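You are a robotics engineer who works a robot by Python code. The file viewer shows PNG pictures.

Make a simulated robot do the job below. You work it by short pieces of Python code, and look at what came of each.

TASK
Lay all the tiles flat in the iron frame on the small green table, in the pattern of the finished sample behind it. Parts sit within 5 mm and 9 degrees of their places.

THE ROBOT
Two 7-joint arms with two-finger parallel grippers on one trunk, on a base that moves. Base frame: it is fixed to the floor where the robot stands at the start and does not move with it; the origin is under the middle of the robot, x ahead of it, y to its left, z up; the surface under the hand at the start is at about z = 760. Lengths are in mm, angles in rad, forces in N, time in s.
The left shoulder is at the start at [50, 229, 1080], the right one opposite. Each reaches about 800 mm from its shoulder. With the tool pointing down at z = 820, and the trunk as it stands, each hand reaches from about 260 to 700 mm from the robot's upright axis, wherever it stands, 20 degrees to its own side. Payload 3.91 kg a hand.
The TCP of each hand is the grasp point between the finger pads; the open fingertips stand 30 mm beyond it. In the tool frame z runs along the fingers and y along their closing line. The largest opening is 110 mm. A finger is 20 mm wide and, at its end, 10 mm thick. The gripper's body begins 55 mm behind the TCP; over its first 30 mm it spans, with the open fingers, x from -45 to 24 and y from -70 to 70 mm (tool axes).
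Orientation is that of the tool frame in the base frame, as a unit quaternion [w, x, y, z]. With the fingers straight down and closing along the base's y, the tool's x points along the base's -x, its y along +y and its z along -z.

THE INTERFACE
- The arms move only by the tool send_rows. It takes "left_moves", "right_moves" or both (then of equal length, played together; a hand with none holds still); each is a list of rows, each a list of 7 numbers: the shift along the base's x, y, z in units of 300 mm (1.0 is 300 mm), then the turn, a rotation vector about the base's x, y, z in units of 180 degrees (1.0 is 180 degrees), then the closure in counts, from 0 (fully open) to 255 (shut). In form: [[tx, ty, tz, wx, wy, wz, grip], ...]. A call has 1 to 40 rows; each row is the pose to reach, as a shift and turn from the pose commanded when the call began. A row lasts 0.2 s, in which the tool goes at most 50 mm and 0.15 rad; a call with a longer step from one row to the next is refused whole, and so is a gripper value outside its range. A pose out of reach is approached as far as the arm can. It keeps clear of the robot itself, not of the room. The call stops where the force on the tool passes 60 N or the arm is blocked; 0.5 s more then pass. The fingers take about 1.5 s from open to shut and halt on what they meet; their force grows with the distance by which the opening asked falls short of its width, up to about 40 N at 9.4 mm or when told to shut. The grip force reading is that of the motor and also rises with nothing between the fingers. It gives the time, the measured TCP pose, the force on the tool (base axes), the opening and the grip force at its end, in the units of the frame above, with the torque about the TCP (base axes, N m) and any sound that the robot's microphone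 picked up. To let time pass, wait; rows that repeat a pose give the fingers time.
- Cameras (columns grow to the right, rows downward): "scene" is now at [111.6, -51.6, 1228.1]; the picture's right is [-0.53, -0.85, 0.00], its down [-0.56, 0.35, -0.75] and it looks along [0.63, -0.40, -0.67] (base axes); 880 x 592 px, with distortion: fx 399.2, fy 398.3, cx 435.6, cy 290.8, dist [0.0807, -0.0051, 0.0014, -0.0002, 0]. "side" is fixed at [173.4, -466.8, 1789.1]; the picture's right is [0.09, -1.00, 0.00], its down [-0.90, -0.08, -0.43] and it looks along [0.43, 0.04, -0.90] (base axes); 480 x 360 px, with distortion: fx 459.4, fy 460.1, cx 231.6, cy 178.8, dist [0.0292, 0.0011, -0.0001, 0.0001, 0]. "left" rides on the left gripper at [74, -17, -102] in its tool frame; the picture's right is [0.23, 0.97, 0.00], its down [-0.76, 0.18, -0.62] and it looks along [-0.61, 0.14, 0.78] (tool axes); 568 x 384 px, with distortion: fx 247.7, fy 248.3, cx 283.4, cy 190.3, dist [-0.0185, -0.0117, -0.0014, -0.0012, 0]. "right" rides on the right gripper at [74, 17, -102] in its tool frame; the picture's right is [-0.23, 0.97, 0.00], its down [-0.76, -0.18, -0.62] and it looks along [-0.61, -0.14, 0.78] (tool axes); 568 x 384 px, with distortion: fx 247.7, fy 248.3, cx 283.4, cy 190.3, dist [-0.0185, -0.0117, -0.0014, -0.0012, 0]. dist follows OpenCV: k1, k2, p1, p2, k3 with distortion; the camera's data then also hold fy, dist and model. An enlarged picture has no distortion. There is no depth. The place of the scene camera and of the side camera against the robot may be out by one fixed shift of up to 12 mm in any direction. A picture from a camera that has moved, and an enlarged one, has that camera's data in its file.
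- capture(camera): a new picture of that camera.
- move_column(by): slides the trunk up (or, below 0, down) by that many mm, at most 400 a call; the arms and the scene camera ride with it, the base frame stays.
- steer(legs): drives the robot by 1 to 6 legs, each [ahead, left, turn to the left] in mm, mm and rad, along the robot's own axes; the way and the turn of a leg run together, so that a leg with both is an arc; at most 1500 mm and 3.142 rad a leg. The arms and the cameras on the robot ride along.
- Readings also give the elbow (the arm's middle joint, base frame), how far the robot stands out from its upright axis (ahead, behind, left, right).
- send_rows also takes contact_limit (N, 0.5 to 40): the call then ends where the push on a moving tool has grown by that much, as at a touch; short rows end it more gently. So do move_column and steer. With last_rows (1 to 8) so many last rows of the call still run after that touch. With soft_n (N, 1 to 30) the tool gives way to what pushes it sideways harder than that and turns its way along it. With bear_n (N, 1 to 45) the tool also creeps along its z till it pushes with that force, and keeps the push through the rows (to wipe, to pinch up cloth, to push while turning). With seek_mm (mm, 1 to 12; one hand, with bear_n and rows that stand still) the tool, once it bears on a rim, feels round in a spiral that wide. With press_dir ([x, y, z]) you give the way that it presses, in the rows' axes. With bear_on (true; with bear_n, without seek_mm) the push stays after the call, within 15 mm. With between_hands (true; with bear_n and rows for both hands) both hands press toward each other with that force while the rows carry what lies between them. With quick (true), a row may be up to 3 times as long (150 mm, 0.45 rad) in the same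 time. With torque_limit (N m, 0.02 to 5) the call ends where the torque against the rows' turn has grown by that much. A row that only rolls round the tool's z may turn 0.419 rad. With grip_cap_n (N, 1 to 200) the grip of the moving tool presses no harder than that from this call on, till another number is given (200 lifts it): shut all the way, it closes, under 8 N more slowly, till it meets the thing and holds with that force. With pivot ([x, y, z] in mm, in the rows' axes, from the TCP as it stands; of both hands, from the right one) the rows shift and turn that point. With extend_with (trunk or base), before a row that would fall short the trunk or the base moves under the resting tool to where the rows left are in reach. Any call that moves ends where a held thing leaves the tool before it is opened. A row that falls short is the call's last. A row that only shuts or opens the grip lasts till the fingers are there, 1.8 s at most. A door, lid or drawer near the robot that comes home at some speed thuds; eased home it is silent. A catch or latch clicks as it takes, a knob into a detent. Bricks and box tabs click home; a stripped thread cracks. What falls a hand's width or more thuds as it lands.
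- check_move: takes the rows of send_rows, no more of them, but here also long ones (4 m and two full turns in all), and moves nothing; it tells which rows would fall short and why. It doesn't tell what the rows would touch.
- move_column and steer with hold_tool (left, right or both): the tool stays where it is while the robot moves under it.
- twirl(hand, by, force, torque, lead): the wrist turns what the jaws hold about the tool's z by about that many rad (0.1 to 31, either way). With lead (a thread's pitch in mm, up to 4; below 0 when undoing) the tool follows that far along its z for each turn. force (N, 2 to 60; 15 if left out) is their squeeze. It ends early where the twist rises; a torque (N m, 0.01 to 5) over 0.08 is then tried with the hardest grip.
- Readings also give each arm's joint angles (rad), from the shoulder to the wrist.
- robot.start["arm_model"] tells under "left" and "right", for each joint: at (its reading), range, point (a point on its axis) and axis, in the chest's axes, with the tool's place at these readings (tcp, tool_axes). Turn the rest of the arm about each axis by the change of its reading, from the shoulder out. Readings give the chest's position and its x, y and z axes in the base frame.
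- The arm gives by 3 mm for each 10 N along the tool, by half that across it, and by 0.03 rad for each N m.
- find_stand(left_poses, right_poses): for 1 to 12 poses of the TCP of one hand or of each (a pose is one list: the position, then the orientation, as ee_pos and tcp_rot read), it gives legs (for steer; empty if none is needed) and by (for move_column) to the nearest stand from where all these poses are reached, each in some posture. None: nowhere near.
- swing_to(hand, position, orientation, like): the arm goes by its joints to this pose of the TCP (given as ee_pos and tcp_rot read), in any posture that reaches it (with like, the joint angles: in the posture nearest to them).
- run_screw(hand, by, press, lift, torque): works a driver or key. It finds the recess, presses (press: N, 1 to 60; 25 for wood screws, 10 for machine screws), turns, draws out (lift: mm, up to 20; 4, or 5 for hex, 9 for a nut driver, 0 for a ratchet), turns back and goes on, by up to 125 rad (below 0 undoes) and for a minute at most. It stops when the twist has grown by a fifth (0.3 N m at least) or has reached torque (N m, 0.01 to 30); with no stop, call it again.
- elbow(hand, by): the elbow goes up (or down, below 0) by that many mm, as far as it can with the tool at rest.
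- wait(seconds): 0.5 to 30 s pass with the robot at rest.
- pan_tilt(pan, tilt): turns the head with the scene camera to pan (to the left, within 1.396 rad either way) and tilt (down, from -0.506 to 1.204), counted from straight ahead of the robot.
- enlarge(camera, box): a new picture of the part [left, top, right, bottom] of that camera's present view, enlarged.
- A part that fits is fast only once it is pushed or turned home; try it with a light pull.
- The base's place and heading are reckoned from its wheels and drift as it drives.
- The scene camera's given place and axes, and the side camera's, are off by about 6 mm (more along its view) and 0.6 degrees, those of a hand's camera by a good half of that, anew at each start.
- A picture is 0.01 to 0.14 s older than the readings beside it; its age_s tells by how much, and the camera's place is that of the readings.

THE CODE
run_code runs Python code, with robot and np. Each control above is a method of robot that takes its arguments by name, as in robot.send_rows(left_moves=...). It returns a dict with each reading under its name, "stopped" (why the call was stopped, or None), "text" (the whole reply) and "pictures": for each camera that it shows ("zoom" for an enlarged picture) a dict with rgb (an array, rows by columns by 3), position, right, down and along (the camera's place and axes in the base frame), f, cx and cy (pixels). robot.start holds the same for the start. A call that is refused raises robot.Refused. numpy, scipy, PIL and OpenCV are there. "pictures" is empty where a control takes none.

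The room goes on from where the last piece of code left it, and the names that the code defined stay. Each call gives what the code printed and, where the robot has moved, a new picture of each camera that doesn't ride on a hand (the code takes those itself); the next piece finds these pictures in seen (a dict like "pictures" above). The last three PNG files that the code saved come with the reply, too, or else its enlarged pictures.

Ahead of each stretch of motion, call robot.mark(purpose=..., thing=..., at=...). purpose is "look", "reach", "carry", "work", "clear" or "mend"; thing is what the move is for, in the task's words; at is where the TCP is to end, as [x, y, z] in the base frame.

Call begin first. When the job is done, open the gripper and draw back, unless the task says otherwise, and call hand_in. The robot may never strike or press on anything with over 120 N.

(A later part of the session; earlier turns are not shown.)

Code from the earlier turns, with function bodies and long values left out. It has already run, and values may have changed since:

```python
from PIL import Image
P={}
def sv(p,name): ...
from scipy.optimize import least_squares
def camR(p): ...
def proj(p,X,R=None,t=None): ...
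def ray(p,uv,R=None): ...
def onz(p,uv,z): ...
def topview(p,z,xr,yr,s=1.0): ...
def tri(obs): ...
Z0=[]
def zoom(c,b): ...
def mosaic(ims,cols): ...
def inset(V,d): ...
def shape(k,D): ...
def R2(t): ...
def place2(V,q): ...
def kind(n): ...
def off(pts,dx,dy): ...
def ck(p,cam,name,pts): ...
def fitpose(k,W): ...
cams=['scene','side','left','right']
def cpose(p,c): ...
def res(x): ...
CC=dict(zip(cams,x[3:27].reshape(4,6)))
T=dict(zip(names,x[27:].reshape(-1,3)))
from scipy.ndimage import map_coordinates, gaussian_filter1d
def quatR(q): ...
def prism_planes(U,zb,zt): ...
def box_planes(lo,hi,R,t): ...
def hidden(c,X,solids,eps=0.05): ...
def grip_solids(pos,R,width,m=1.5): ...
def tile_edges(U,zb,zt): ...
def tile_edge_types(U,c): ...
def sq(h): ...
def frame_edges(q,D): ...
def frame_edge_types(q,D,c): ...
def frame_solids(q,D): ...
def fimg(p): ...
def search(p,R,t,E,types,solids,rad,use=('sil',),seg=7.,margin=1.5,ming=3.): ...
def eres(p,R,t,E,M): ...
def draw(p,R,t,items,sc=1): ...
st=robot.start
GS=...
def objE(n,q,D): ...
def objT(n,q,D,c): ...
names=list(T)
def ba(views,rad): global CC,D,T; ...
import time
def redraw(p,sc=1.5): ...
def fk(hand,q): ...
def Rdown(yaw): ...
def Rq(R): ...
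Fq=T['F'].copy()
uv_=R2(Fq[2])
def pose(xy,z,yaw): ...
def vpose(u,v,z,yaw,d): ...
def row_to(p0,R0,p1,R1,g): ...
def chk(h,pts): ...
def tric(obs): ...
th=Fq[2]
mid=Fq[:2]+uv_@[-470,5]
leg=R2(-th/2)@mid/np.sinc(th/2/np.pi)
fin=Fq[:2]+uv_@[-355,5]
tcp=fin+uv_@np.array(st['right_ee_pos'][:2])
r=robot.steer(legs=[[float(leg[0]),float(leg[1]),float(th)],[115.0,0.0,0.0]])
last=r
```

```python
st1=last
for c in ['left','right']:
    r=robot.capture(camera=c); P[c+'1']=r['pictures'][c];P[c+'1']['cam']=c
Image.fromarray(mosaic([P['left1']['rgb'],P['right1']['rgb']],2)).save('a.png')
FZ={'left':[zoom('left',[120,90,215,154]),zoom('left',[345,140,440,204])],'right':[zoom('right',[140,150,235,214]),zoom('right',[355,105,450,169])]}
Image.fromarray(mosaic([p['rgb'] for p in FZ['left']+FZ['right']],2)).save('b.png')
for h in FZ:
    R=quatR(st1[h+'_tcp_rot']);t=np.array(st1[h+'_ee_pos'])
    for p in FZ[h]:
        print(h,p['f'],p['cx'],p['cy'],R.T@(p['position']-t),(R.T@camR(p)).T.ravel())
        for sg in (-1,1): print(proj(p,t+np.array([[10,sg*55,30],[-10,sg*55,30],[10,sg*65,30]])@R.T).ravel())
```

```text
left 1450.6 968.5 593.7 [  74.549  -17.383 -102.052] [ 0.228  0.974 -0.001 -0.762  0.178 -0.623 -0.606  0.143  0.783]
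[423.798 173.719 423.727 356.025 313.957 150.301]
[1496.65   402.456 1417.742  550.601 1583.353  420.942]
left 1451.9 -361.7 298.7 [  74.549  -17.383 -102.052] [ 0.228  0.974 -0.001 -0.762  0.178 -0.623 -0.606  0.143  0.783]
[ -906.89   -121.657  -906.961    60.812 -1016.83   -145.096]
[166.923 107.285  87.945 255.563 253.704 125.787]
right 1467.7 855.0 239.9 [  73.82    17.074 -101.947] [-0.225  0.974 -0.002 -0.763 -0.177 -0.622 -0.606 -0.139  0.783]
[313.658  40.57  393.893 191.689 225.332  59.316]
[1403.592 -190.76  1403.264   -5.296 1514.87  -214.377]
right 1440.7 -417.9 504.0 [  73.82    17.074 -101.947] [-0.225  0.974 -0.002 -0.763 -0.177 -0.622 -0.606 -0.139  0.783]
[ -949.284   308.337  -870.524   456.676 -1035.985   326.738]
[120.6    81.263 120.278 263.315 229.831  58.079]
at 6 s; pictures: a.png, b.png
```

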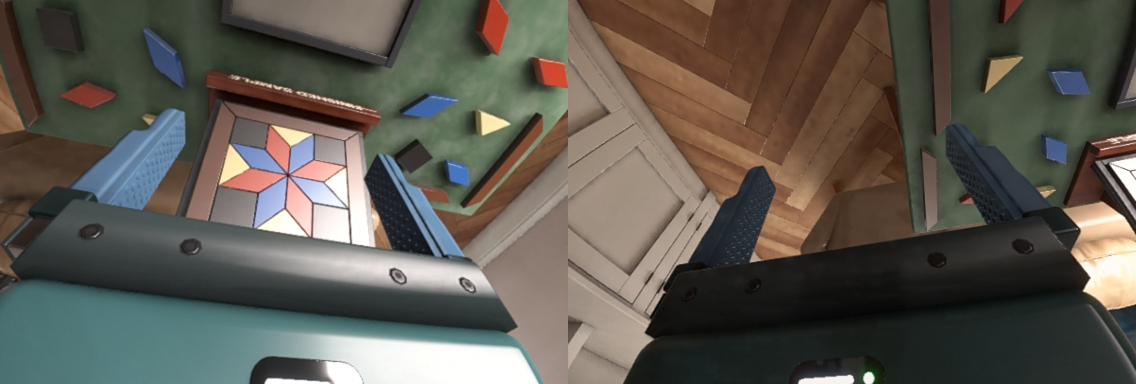

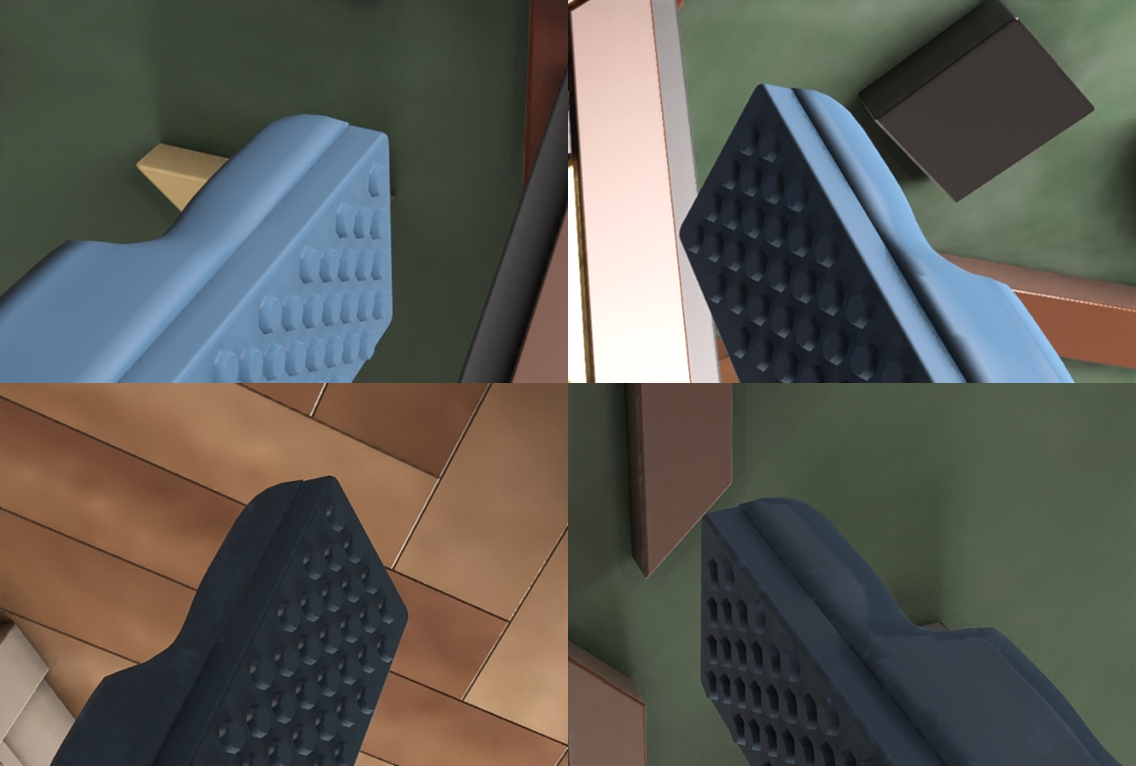

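```python
lib=r'''
import numpy as np, cv2
from scipy.spatial.transform import Rotation as Rot
def rv(v): return cv2.Rodrigues(np.asarray(v,float))[0]
def Rz(t): c,s=np.cos(t),np.sin(t); return np.array([[c,-s,0],[s,c,0],[0,0,1.]])
DK=['a','w','g','h','rt','Fo','Fi','hr','hf','rf']
_gc={}
def geom(k,dv):
    key=(k,dv.tobytes())
    if key in _gc: return _gc[key]
    if len(_gc)>3000: _gc.clear()
    d=dict(zip(DK,dv));up=np.array([0,0,1.]);E=[]
    def ring(U,z,zs,sg,r):
        e=np.roll(U,-1,0)-U;nn=np.c_[e[:,1],-e[:,0],np.zeros(len(U))];nn/=np.linalg.norm(nn,axis=1)[:,None]
        for i in range(len(U)): E.append(np.r_[U[i],z,U[(i+1)%len(U)],z,up*zs,nn[i]*sg,r])
        return nn
    if k=='F':
        O=sq(d['Fo']/2);I=sq(d['Fi']/2)
        ring(O,d['hr'],1,1,d['rf']);ring(O,0,-1,1,d['rf']);ring(I,d['hr'],1,-1,d['rf']);ring(I,d['hf'],-1,-1,d['rf'])
    else:
        U=shape(k,d);nn=ring(U,d['h'],1,1,d['rt']);ring(U,0,-1,1,d['rt'])
    _gc[key]=np.array(E);return _gc[key]
def epts(G,k,s,cl):
    g=G[k];A=g[:,0:3];e=g[:,3:6]-A;X=A+s[:,None]*e;a=g[:,6:9];b=g[:,9:12];r=g[:,12]
    v=cl-X;va=(v*a).sum(1);vb=(v*b).sum(1);nr=np.hypot(va,vb)
    n=(a*np.abs(vb)[:,None]+b*np.abs(va)[:,None])/nr[:,None]
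    sil=va*vb<0
    Xs=X-r[:,None]*(a+b)+r[:,None]*np.where(sil[:,None],n,(a+b)/np.sqrt(2))
    return Xs,sil,(va>0)&(vb>0)
def solid(k,dv,R,t,shr=0.3):
    d=dict(zip(DK,dv));L=[]
    if k=='F':
        o,i=d['Fo']/2-shr,d['Fi']/2+shr
        for j in range(4): L.append(prism_planes(place2(np.array([[o,-o],[o,o],[i,o],[i,-o]]),np.r_[0,0,j*np.pi/2]),d['hf']+shr,d['hr']-shr))
    else: L.append(prism_planes(shape(k,d),0,d['h']))
    return [(N@R.T,dd+(N@R.T)@t) for N,dd in L]
def search2(p,Rc,tc,G,Ro,to,solids,radmm,use=('sil',),seg=7.,margin=2.,ming=2.,only=None,guard=0.):
    im=fimg(p);H,W=im.shape[:2];out=[];cl=Ro.T@(tc-to)
    for k in range(len(G)):
        if only is not None and k not in only: continue
        L=np.linalg.norm(G[k,3:6]-G[k,0:3]);m=max(1,int(round((L-2*margin)/seg)));bs=np.linspace(margin/L,1-margin/L,m+1)
        ss=np.linspace(bs[:-1],bs[1:],5).T
        X,sil,it=epts(G,np.full(m*5,k),ss.ravel(),cl);ok=np.zeros(m*5,bool)
        if 'sil' in use: ok|=sil
        if 'int' in use: ok|=it
        X=X@Ro.T+to;dep=((X-tc)@Rc)[:,2];ok&=dep>30
        if not ok.any(): continue
        uv=proj(p,X,Rc,tc);ok&=(uv[:,0]>2)&(uv[:,1]>2)&(uv[:,0]<W-3)&(uv[:,1]<H-3)
        if not ok.reshape(m,5).all(1).any(): continue
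        ok&=~hidden(tc,X,solids);ok=ok.reshape(m,5).all(1);uv=uv.reshape(m,5,2);dep=dep.reshape(m,5);sil=sil.reshape(m,5)
        for j in np.nonzero(ok)[0]:
            u=uv[j];ppm=p['f']/dep[j,2];rad=max(2.,radmm*ppm)
            if u[:,0].min()<rad+2 or u[:,1].min()<rad+2 or u[:,0].max()>W-rad-3 or u[:,1].max()>H-rad-3: continue
            tv=u[-1]-u[0];l=np.linalg.norm(tv)
            if l<4: continue
            tv/=l;nv=np.array([-tv[1],tv[0]]);so=np.arange(-rad-1.5,rad+1.51,0.25)
            uu=np.linspace(u[0],u[-1],max(5,int(l)));Gd=(uu[:,None]+so[None,:,None]*nv).astype(np.float32)
            pr=cv2.remap(im,Gd[...,0],Gd[...,1],cv2.INTER_LINEAR).mean(0)
            g=np.linalg.norm(gaussian_filter1d(pr,2.5,axis=0,order=1,mode='nearest'),axis=1)*4
            i=np.arange(4,len(so)-4);pk=i[(g[i]>=g[i-1])&(g[i]>g[i+1])&(g[i]>ming)]
            if not len(pk): continue
            i=pk[np.argmax(g[pk]**0.7*np.exp(-0.5*(so[pk]/(0.7*rad))**2))]
            d=so[i]+0.25*0.5*(g[i-1]-g[i+1])/(g[i-1]-2*g[i]+g[i+1])
            sg=np.hypot(0.35,(0.06 if sil[j,2] else 0.2)*ppm)
            out.append((k,ss[j,2],*(u[2]+d*nv),*nv,sg,ppm))
    return np.array(out).reshape(-1,8)
def eres2(p,Rc,tc,G,Ro,to,M):
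    X,_,_=epts(G,M[:,0].astype(int),M[:,1],Ro.T@(tc-to))
    return ((proj(p,X@Ro.T+to,Rc,tc)-M[:,2:4])*M[:,4:6]).sum(1)/M[:,6]
def gn(V,facs,free,iters=6,c=2.,verbose=False):
    ix={};n=0
    for k in free: ix[k]=slice(n,n+len(V[k]));n+=len(V[k])
    for it in range(iters):
        Hh=np.zeros((n,n));b=np.zeros(n);allr=[]
        for f,vs,rob in facs:
            args=[V[k] for k in vs];r=f(*args);J=[];cols=[]
            for a,k in enumerate(vs):
                if k not in ix: continue
                for j in range(len(V[k])):
                    x=V[k].copy();x[j]+=1e-5;aa=list(args);aa[a]=x;J.append((f(*aa)-r)/1e-5);cols.append(ix[k].start+j)
            cc=c*(1+3*0.4**it) if it<iters-1 else c
            w=1/(1+(r/cc)**2) if rob else np.ones(len(r))
            if rob: allr.append(r)
            if not J: continue
            J=np.array(J).T;Hh[np.ix_(cols,cols)]+=J.T@(w[:,None]*J);b[cols]+=J.T@(w*r)
        dx=-np.linalg.solve(Hh+1e-9*np.eye(n),b)
        for k in free: V[k]=V[k]+dx[ix[k]]
    Cv=np.linalg.inv(Hh+1e-9*np.eye(n));allr=np.concatenate(allr) if allr else np.zeros(1)
    return {k:Cv[ix[k],ix[k]] for k in free},(len(allr),round(float(np.median(np.abs(allr))),2),round(float((np.abs(allr)>3).mean()),2))
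def draw2(p,Rc,tc,items,sc=1.,lines=True):
    im=cv2.resize(p['rgb'],None,fx=sc,fy=sc,interpolation=cv2.INTER_CUBIC).copy()
    for G,Ro,to,M in items:
        cl=Ro.T@(tc-to)
        for k in range(len(G)):
            X,sil,it=epts(G,np.full(12,k),np.linspace(0,1,12),cl);X=X@Ro.T+to
            if not lines or not (sil[6] or it[6]) or ((X-tc)@Rc)[:,2].min()<20: continue
            uv=(proj(p,X,Rc,tc)+0.5)*sc-0.5
            if np.abs(uv).max()<2e4: cv2.polylines(im,[np.round(uv*16).astype(np.int32)],False,(0,255,255) if sil[6] else (0,160,255),1,cv2.LINE_AA,4)
        if M is not None and len(M):
            r=eres2(p,Rc,tc,G,Ro,to,M)
            for m,e in zip(M,r): cv2.circle(im,tuple(int(v) for v in np.round(((m[2:4]+0.5)*sc-0.5)*16)),24,(255,0,255) if abs(e)<2.5 else (255,255,0),-1,cv2.LINE_AA,4)
    return im
'''
exec(lib)
Z1=[]
for b in [[150,115,350,250],[120,230,330,375],[345,170,535,300],[530,115,730,250],[560,220,780,370]]: Z1.append(zoom('scene',b))
for b in [[145,170,285,290],[250,225,390,320]]: Z1.append(zoom('side',b))
for b in [[0,0,200,135],[210,0,430,100],[385,70,568,200],[420,0,568,100]]: Z1.append(zoom('left',b))
for b in [[335,0,535,135],[440,60,568,180]]: Z1.append(zoom('right',b))
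Image.fromarray(mosaic([Z1[i]['rgb'] for i in (5,8,9,11)],2)).save('a.png')
print([ (p['cam'],p['position']) for p in Z1[::2]])
```

```text
[('scene', array([ 272. , -336.2, 1199.9])), ('scene', array([ 272. , -336.2, 1199.9])), ('scene', array([ 272. , -336.2, 1199.9])), ('side', array([ 173.4, -466.8, 1789.1])), ('left', array([ 568.9, -439.4, 1108.3])), ('left', array([ 568.9, -439.4, 1108.3])), ('right', array([ 355.2, -807.2, 1102.4]))]
at 6 s; pictures: a.png
```

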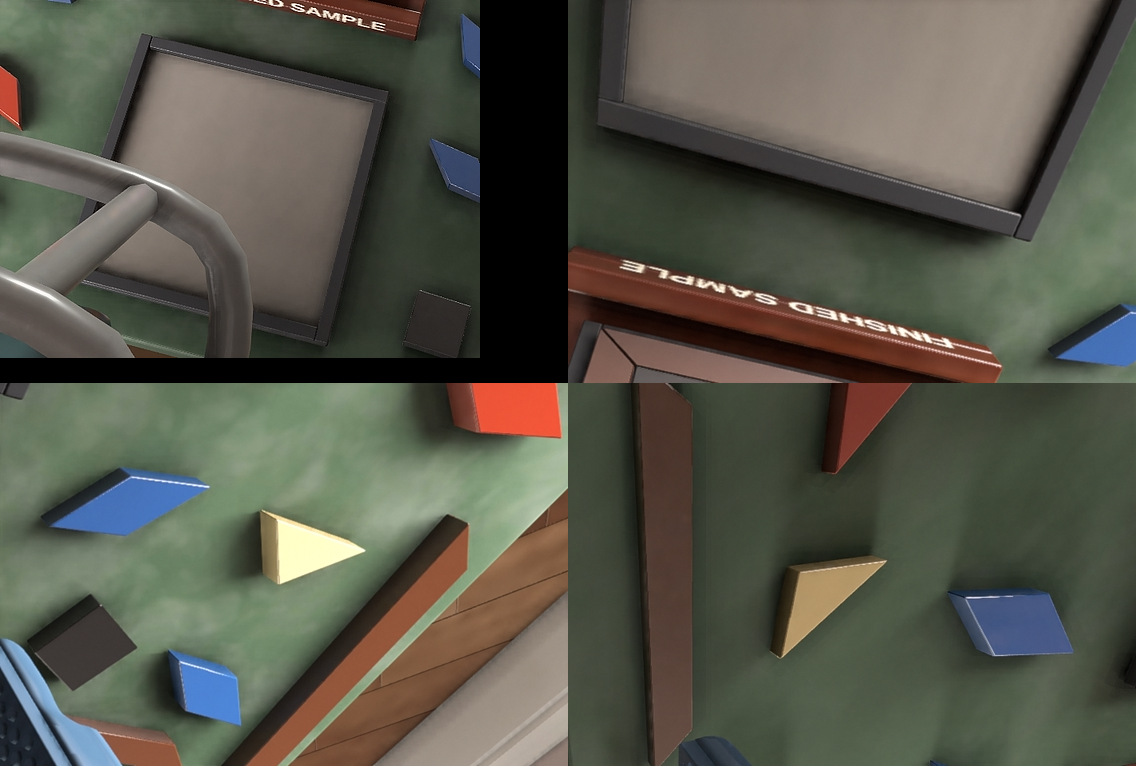

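```python
def ortho(M):
    u,s,vt=np.linalg.svd(M);return u@vt
MT={'left':np.array([74.,-17.2,-102.]),'right':np.array([74.,17.2,-102.])}
MR={'left':ortho(np.array([[0.2265,0.974,0],[-0.7618,0.1772,-0.6231],[-0.6069,0.1411,0.7821]]).T),'right':ortho(np.array([[-0.2265,0.974,0],[-0.7618,-0.1772,-0.6231],[-0.6069,-0.1411,0.7821]]).T)}
V={'dims':np.array([41.5,21.7,1.0,13.5,0.5,206,186,14.5,7.3,1.0]),'z0':np.array([765.3]),'Xleft':np.zeros(6),'Xright':np.zeros(6),'X0':np.zeros(6),'pad':np.array([0.3,10.])}
for n in names: V[n]=T[n].copy()
STN=[]
def mkstation(cam,pics,rd=None,epoch=1):
    s=dict(id='S%d'%len(STN),cam=cam,pics=list(pics),epoch=epoch);p=pics[0]
    if cam in MT:
        R1=quatR(rd[cam+'_tcp_rot']);t1=np.array(rd[cam+'_ee_pos']);R2_=camR(p)@MR[cam].T;Rn=ortho(R1+R2_);t2=np.array(p['position'])-Rn@MT[cam]
        s.update(Rn=Rn,tn=(t1+t2)/2,w=rd[cam+'_gripper_width'],X='X'+cam,rd=rd,dif=np.r_[t2-t1,Rot.from_matrix(R2_@R1.T).as_rotvec()*1000])
    else: s.update(Rn=camR(p),tn=np.array(p['position']),X='X0')
    V[s['id']]=np.zeros(6);STN.append(s);return s
def toolp(s,d): return rv(d[3:])@s['Rn'],s['tn']+d[:3]
def camintool(h,X): return MR[h]@rv(X[3:]),MT[h]+X[:3]
def camp(s,d,X):
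    R,t=toolp(s,d)
    if s['cam'] not in MT: return R,t
    Rm,tm=camintool(s['cam'],X);return R@Rm,t+R@tm
def camS(s): return camp(s,V[s['id']],V[s['X']])
def padgeom(w,pad):
    e,hw=pad;E=[]
    for sg in (-1,1):
        y=sg*(w/2+e)
        E+= [np.r_[-8,y,30,8,y,30,0,0,1,0,-sg,0,0.3],np.r_[-hw,y,14,-hw,y,28,-1,0,0,0,-sg,0,0.3],np.r_[hw,y,-15,hw,y,28,1,0,0,0,-sg,0,0.3],np.r_[hw,y+sg*0.5,30,hw,y+sg*3.3,30,1,0,0,0,0,1,0.3]]
    return np.array(E)
cl={'left':[(0,-1,[(388,132),(392,316)]),(1,1,[(195,83),(111,235)])],'right':[(0,-1,[(332,91),(409,232)]),(1,1,[(134,131),(133,308)])]}
for h in cl:
    def f(X):
        R,t=camintool(h,X);return np.concatenate([(proj(FZ[h][i],np.array([[10,sg*55.3,30],[-10,sg*55.3,30]]),R,t)-np.array(pts)).ravel()/2 for i,sg,pts in cl[h]]+[X/np.r_[3,3,3,.004,.004,.004]])
    s=least_squares(f,np.zeros(6));V['X'+h]=s.x;print(h,s.x,s.fun)
ims=[]
for h in cl:
    for p in FZ[h]:
        R,t=camintool(h,V['X'+h]);G=padgeom(110,V['pad']);M=search2(p,R,t,G,np.eye(3),np.zeros(3),[],0.5,use=('sil','int'),seg=3,margin=0.3)
        ims.append(draw2(p,R,t,[(G,np.eye(3),np.zeros(3),M)]))
Image.fromarray(mosaic(ims,2)).save('a.png')
```

```text
left [-4.67   1.717  4.582 -0.003 -0.001 -0.003] [ 0.597 -2.396  0.133  3.064 -0.163 -1.347 -0.68   0.992 -1.557  0.572  1.527 -0.723 -0.315 -0.844]
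right [ 4.547 -0.166  1.835  0.001 -0.001  0.002] [-0.379 -1.36   0.489  1.121 -0.114  0.268  0.023 -0.079  1.516 -0.055  0.612  0.16  -0.198  0.45 ]
at 6 s; pictures: a.png
```

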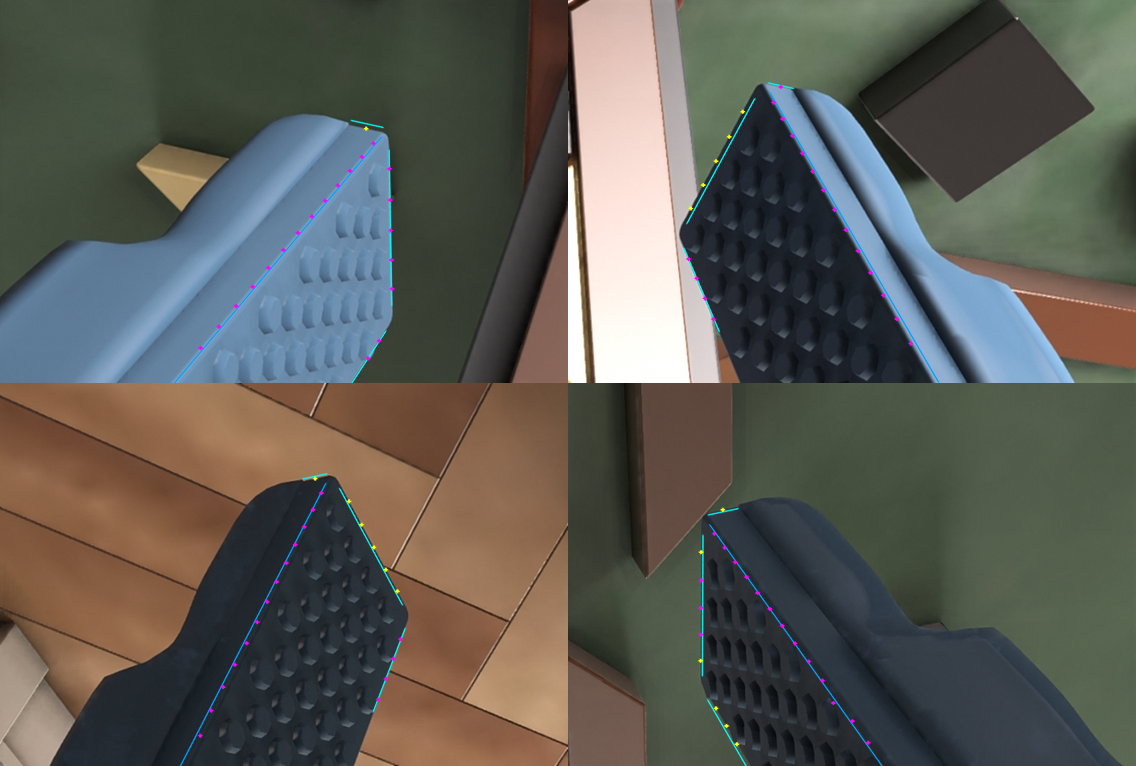

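```python
def objpose(q,z0): return Rz(q[2]),np.array([q[0],q[1],z0[0]])
def kd(n): return 'F' if n=='F' else kind(n)
STN=[]
for c in cams:
    s=mkstation(c,[p for p in Z0 if p['cam']==c],st,epoch=0)
    R,t=cpose(s['pics'][0],CC[c])
    if c in MT:
        Rm,tm=camintool(c,V['X'+c]);R=R@Rm.T;t=t-R@tm
    V[s['id']]=np.r_[t-s['tn'],Rot.from_matrix(R@s['Rn'].T).as_rotvec()]
for c in ['scene','left','right']:
    s=mkstation(c,[p for p in Z1 if p['cam']==c]+FZ.get(c,[]),st1)
    if c=='scene':
        R,t=cpose(s['pics'][0],CC[c]);V[s['id']]=np.r_[t-s['tn'],Rot.from_matrix(R@s['Rn'].T).as_rotvec()]
STN[1]['pics']+= [Z1[6]]
for s in STN: s['objs']=list(names);print(s['id'],s['cam'],s.get('dif'))
for s in STN[:4]: s['extra']=GS[:-1] if s['cam']!='side' else GS
def observe(s,radmm,use=('sil',),pads=True):
    Rc,tc=camS(s);dv=V['dims'];sol=list(s.get('extra',[]))
    if s['cam'] in MT:
        R,t=toolp(s,V[s['id']]);sol+=grip_solids(t,R,s['w'],1.5+radmm*0.5)
    sol+=solid('F',dv,*objpose(V['F'],V['z0']))
    s['obs']=[];s['pobs']=[]
    for p in s['pics']:
        for n in s['objs']:
            M=search2(p,Rc,tc,geom(kd(n),dv),*objpose(V[n],V['z0']),sol,radmm,use=use,seg=9 if n!='F' else 15)
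            if len(M): s['obs'].append((p,n,M))
        if pads and s['cam'] in MT and s['epoch']>0:
            R,t=camintool(s['cam'],V[s['X']]);M=search2(p,R,t,padgeom(s['w'],V['pad']),np.eye(3),np.zeros(3),[],0.6,use=('sil','int'),seg=3,margin=0.3)
            if len(M) and p['f']>1000: s['pobs'].append((p,M))
def sfacs(s,weak=False):
    fs=[]
    for p,n,M in s['obs']:
        def f(d,X,q,dv,z0,p=p,n=n,M=M): return eres2(p,*camp(s,d,X),geom(kd(n),dv),*objpose(q,z0),M)
        fs.append((f,[s['id'],s['X'],n,'dims','z0'],True))
    for p,M in s['pobs']:
        def f(X,pad,p=p,M=M): return eres2(p,*camintool(s['cam'],X),padgeom(s['w'],pad),np.eye(3),np.zeros(3),M)
        fs.append((f,[s['X'],'pad'],True))
    if s['cam'] in MT and not weak: sg=np.r_[.5,.5,.5,.0012,.0012,.0012] if s['epoch']>0 else np.r_[8,8,.6,.0012,.0012,.008]
    else: sg=np.r_[8,8,8,.01,.01,.01]
    fs.append((lambda d,sg=sg:d/sg,[s['id']],False));return fs
def gpri():
    return [(lambda X:X/np.r_[4,4,4,.004,.004,.004],['Xleft'],False),(lambda X:X/np.r_[4,4,4,.004,.004,.004],['Xright'],False),
      (lambda p:(p-np.r_[0.3,10])/np.r_[0.4,0.3],['pad'],False),(lambda d:(d-np.array([41.5,21.7,1.0,13.5,0.5,206,186,14.5,7.3,1.0]))/np.r_[2,2,1,1,.3,3,3,2,2,.5],['dims'],False)]
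for s in STN[4:]:
    for rad in (7,4,2,1):
        observe(s,rad);cv_,q=gn(V,sfacs(s,True),[s['id']],iters=5)
    print(s['cam'],q,V[s['id']])
```

```text
S0 scene None
S1 side None
S2 left [ 0.439  1.793  0.027 -0.135 -0.774  0.01 ]
S3 right [0.005 0.067 0.565 1.083 2.004 0.326]
S4 scene None
S5 left [-0.617  0.017  0.021  1.037  0.834  1.423]
S6 right [ 0.147 -0.004 -0.103  1.885  0.64   1.555]
scene (459, 0.7, 0.08) [ 1.15  -1.537  2.171  0.002 -0.008 -0.004]
left (262, 1.74, 0.26) [-3.145  4.234 -0.935 -0.007 -0.009 -0.002]
right (90, 1.2, 0.22) [ -0.032   0.897 -11.251   0.029   0.015  -0.021]
at 6 s; pictures: none, as the robot has not moved
```

```python
def show(s,p,sc=1.,lines=True):
    Rc,tc=camS(s);it=[]
    for n in s['objs']:
        M=[m for pp,nn,m in s['obs'] if pp is p and nn==n];it.append((geom(kd(n),V['dims']),*objpose(V[n],V['z0']),M[0] if M else None))
    return draw2(p,Rc,tc,it,sc,lines)
def gba(rads,stn=None,iters=4):
    stn=stn or STN
    for rad in rads:
        for s in stn: observe(s,rad)
        fs=gpri()+[f for s in stn for f in sfacs(s)]
        cv_,q=gn(V,fs,['dims','z0','Xleft','Xright','pad']+names+[s['id'] for s in stn],iters=iters)
        print(q,dict(zip(DK,np.round(V['dims'],2).tolist())),V['z0'],V['pad'])
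    for k in ['Xleft','Xright','F']+[s['id'] for s in stn]: print(k,V[k])
    print('sd',np.sqrt(np.diag(cv_['dims'])),np.sqrt(cv_['z0']),np.sqrt(np.diag(cv_['Xleft'])));return cv_
V['S6']=np.r_[V['S5'][:2],0,0,0,V['S5'][5]]
t0=time.time();cv_=gba((3,2,1.2,0.8));print(time.time()-t0)
Image.fromarray(mosaic([show(STN[5],Z1[7]),show(STN[5],Z1[8]),show(STN[5],Z1[9]),show(STN[6],Z1[11])],2)).save('a.png')
Image.fromarray(show(STN[0],Z0[2],1.5)).save('b.png')
```

```text
(2178, 0.66, 0.11) {'a': 41.6, 'w': 21.69, 'g': 1.17, 'h': 13.16, 'rt': 0.03, 'Fo': 205.56, 'Fi': 186.66, 'hr': 18.53, 'hf': 7.57, 'rf': 3.74} [765.132] [0.433 9.841]
(1953, 0.55, 0.07) {'a': 41.6, 'w': 21.71, 'g': 1.14, 'h': 13.23, 'rt': 0.12, 'Fo': 205.24, 'Fi': 186.72, 'hr': 13.17, 'hf': 6.17, 'rf': 4.21} [764.847] [0.461 9.851]
(1949, 0.51, 0.05) {'a': 41.58, 'w': 21.72, 'g': 1.08, 'h': 13.31, 'rt': 0.26, 'Fo': 205.28, 'Fi': 186.84, 'hr': 14.18, 'hf': 5.69, 'rf': 4.41} [764.813] [0.465 9.865]
(1943, 0.48, 0.04) {'a': 41.57, 'w': 21.74, 'g': 0.98, 'h': 13.41, 'rt': 0.45, 'Fo': 205.18, 'Fi': 186.64, 'hr': 13.83, 'hf': 6.02, 'rf': 4.42} [764.951] [0.451 9.867]
Xleft [-3.602  2.798  3.796 -0.007 -0.008 -0.003]
Xright [ 4.195 -1.313  0.615  0.006  0.004  0.006]
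F [ 519.274 -387.358   -0.169]
S0 [ 6.714 -4.874  2.189 -0.002 -0.009 -0.01 ]
S1 [ 5.775  3.045  3.126  0.001  0.001 -0.002]
S2 [ 1.762 -3.237  1.403  0.003 -0.     0.   ]
S3 [ 4.098  1.332  2.974  0.002 -0.001 -0.002]
S4 [ 3.575 -2.306  1.964 -0.001 -0.008 -0.009]
S5 [-0.149  0.09  -1.668 -0.003 -0.001 -0.001]
S6 [ 0.064 -0.067 -1.4   -0.004  0.002  0.001]
sd [0.074 0.045 0.036 0.104 0.104 0.368 0.348 1.822 0.436 0.215] [[1.16]] [0.467 0.184 0.826 0.001 0.001 0.001]
10.636342525482178
at 6 s; pictures: a.png, b.png
```

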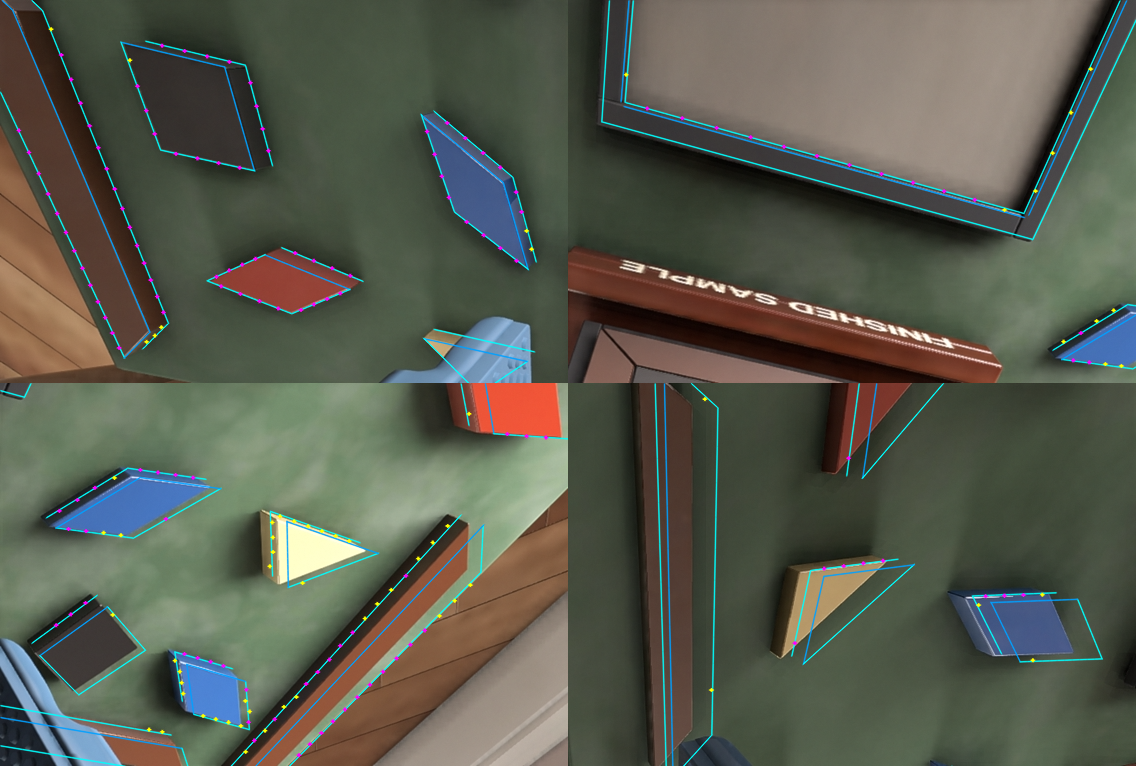

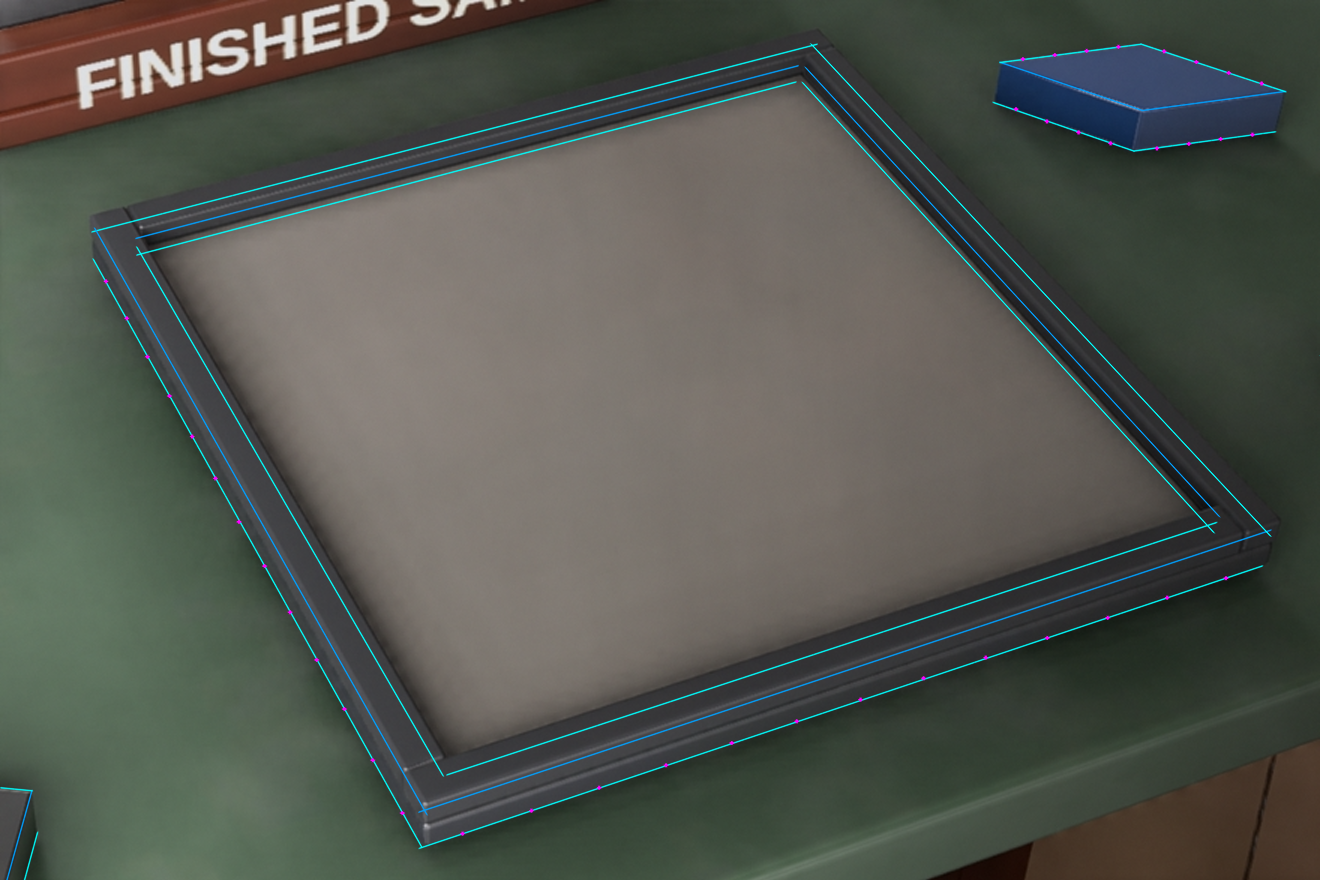

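```python
def gimg(p):
    if 'gr' not in p:
        L=np.log(cv2.GaussianBlur(p['rgb'].astype(np.float32),(0,0),0.8)+8);p['gr']=(np.clip(L[...,1]-np.maximum(L[...,0],L[...,2]),-0.03,0.07)*1000).astype(np.float32)
    return p['gr']
def searchg(p,Rc,tc,G,Ro,to,solids,radmm,seg=9.,margin=3.):
    im=gimg(p);H,W=im.shape[:2];out=[];cl=Ro.T@(tc-to)
    for k in range(min(len(G),8)):
        L=np.linalg.norm(G[k,3:6]-G[k,0:3]);m=max(1,int(round((L-2*margin)/seg)));bs=np.linspace(margin/L,1-margin/L,m+1);ss=np.linspace(bs[:-1],bs[1:],3).T
        X,sil,it=epts(G,np.full(m*3,k),ss.ravel(),cl);Xo=(X+0.5*(G[k,6:9]+G[k,9:12]))@Ro.T+to;X=X@Ro.T+to;dep=((X-tc)@Rc)[:,2];ok=sil&(dep>30)
        if not ok.any(): continue
        uv=proj(p,X,Rc,tc);uo=proj(p,Xo,Rc,tc)-uv;ok&=(uv[:,0]>2)&(uv[:,1]>2)&(uv[:,0]<W-3)&(uv[:,1]<H-3)
        if not ok.reshape(m,3).all(1).any(): continue
        ok&=~hidden(tc,X,solids);ok=ok.reshape(m,3).all(1);uv=uv.reshape(m,3,2);uo=uo.reshape(m,3,2);dep=dep.reshape(m,3)
        for j in np.nonzero(ok)[0]:
            u=uv[j];ppm=p['f']/dep[j,1];rad=max(3.,radmm*ppm);tv=u[-1]-u[0];l=np.linalg.norm(tv)
            if l<3: continue
            tv/=l;nv=np.array([-tv[1],tv[0]]);nv=nv*np.sign(nv@uo[j,1]);so=np.arange(-rad-2,rad+2.01,0.5)
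            uu=np.linspace(u[0],u[-1],max(4,int(l/2)));Gd=(uu[:,None]+so[None,:,None]*nv).astype(np.float32)
            pr=cv2.remap(im,Gd[...,0],Gd[...,1],cv2.INTER_LINEAR,borderMode=cv2.BORDER_REPLICATE).mean(0)
            g=gaussian_filter1d(pr,4,order=1,mode='nearest')*2;i=np.arange(3,len(so)-3);pk=i[(g[i]>=g[i-1])&(g[i]>g[i+1])&(g[i]>3)]
            if not len(pk): continue
            i=pk[np.argmax(g[pk]*np.exp(-0.5*(so[pk]/rad)**2))]
            out.append((k,ss[j,1],*(u[1]+so[i]*nv),*nv,np.hypot(1.,0.3*ppm),ppm))
    return np.array(out).reshape(-1,8)
def observeg(s,radmm):
    Rc,tc=camS(s);dv=V['dims'];sol=list(s.get('extra',[]))
    if s['cam'] in MT:
        R,t=toolp(s,V[s['id']]);sol+=grip_solids(t,R,s['w'],2+radmm*0.4)
    s['obs']=[];s['pobs']=[]
    for p in s['pics']:
        for n in s['objs']:
            M=searchg(p,Rc,tc,geom(kd(n),dv),*objpose(V[n],V['z0']),sol,radmm)
            if len(M): s['obs'].append((p,n,M))
V['dims'][5:]=[205.5,186.3,14.5,7.2,1.0]
def gpri():
    return [(lambda X:X/np.r_[4,4,4,.004,.004,.004],['Xleft'],False),(lambda X:X/np.r_[4,4,4,.004,.004,.004],['Xright'],False),
      (lambda p:(p-np.r_[0.3,10])/np.r_[0.4,0.3],['pad'],False),(lambda d:(d-np.array([41.5,21.7,1.0,13.5,0.5,206,186,14.5,7.3,1.0]))/np.r_[2,2,1,1,.15,3,3,1,1,.03],['dims'],False)]
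for s in STN:
    if s['cam'] in MT:
        for rad in (14,8,4,2):
            observeg(s,rad);cv_,q=gn(V,sfacs(s,True),[s['id']],iters=6)
        print(s['id'],q,V[s['id']])
cv_=gba((1.5,1.2,0.8))
Image.fromarray(mosaic([show(STN[5],Z1[7]),show(STN[5],Z1[8]),show(STN[5],Z1[9]),show(STN[6],Z1[11])],2)).save('a.png')
Image.fromarray(show(STN[0],Z0[2],1.5)).save('b.png')
```

```text
S2 (115, 0.54, 0.07) [ 3.91  -5.047  1.355  0.014  0.003 -0.002]
S3 (131, 0.84, 0.02) [ 2.197  2.797  2.354 -0.002 -0.008 -0.002]
S5 (267, 0.97, 0.03) [-1.121  0.248  1.429  0.002 -0.    -0.   ]
S6 (132, 0.83, 0.0) [ 3.924  7.903  3.102 -0.005 -0.003  0.004]
(2228, 0.46, 0.05) {'a': 42.3, 'w': 22.08, 'g': 1.02, 'h': 13.3, 'rt': 0.14, 'Fo': 208.59, 'Fi': 190.27, 'hr': 16.77, 'hf': 7.88, 'rf': 1.03} [757.347] [0.436 9.861]
(2377, 0.47, 0.04) {'a': 42.28, 'w': 22.07, 'g': 1.02, 'h': 13.14, 'rt': 0.02, 'Fo': 208.22, 'Fi': 190.41, 'hr': 17.3, 'hf': 8.67, 'rf': 1.07} [757.758] [0.426 9.862]
(2381, 0.47, 0.03) {'a': 42.28, 'w': 22.09, 'g': 0.99, 'h': 13.16, 'rt': 0.08, 'Fo': 208.17, 'Fi': 190.53, 'hr': 17.3, 'hf': 8.58, 'rf': 1.06} [757.764] [0.42  9.862]
Xleft [-4.057  2.279  3.719 -0.004 -0.005 -0.002]
Xright [ 4.689 -2.026  0.897  0.003  0.009  0.007]
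F [ 518.449 -387.497   -0.165]
S0 [-2.485 -0.516  3.083 -0.001 -0.009 -0.007]
S1 [-2.588 -1.927 11.631  0.004 -0.001  0.001]
S2 [-0.893  3.534 -0.593 -0.    -0.002 -0.001]
S3 [-1.863 -0.274  0.661 -0.001  0.    -0.002]
S4 [-1.957 -2.643  1.915  0.001 -0.008 -0.006]
S5 [-0.072 -0.262  0.251  0.001  0.001  0.   ]
S6 [ 0.11   0.269 -0.364 -0.    -0.001  0.   ]
sd [0.073 0.043 0.031 0.081 0.08  0.346 0.319 0.069 0.065 0.029] [[1.149]] [0.463 0.18  0.826 0.001 0.001 0.001]
at 6 s; pictures: a.png, b.png
```

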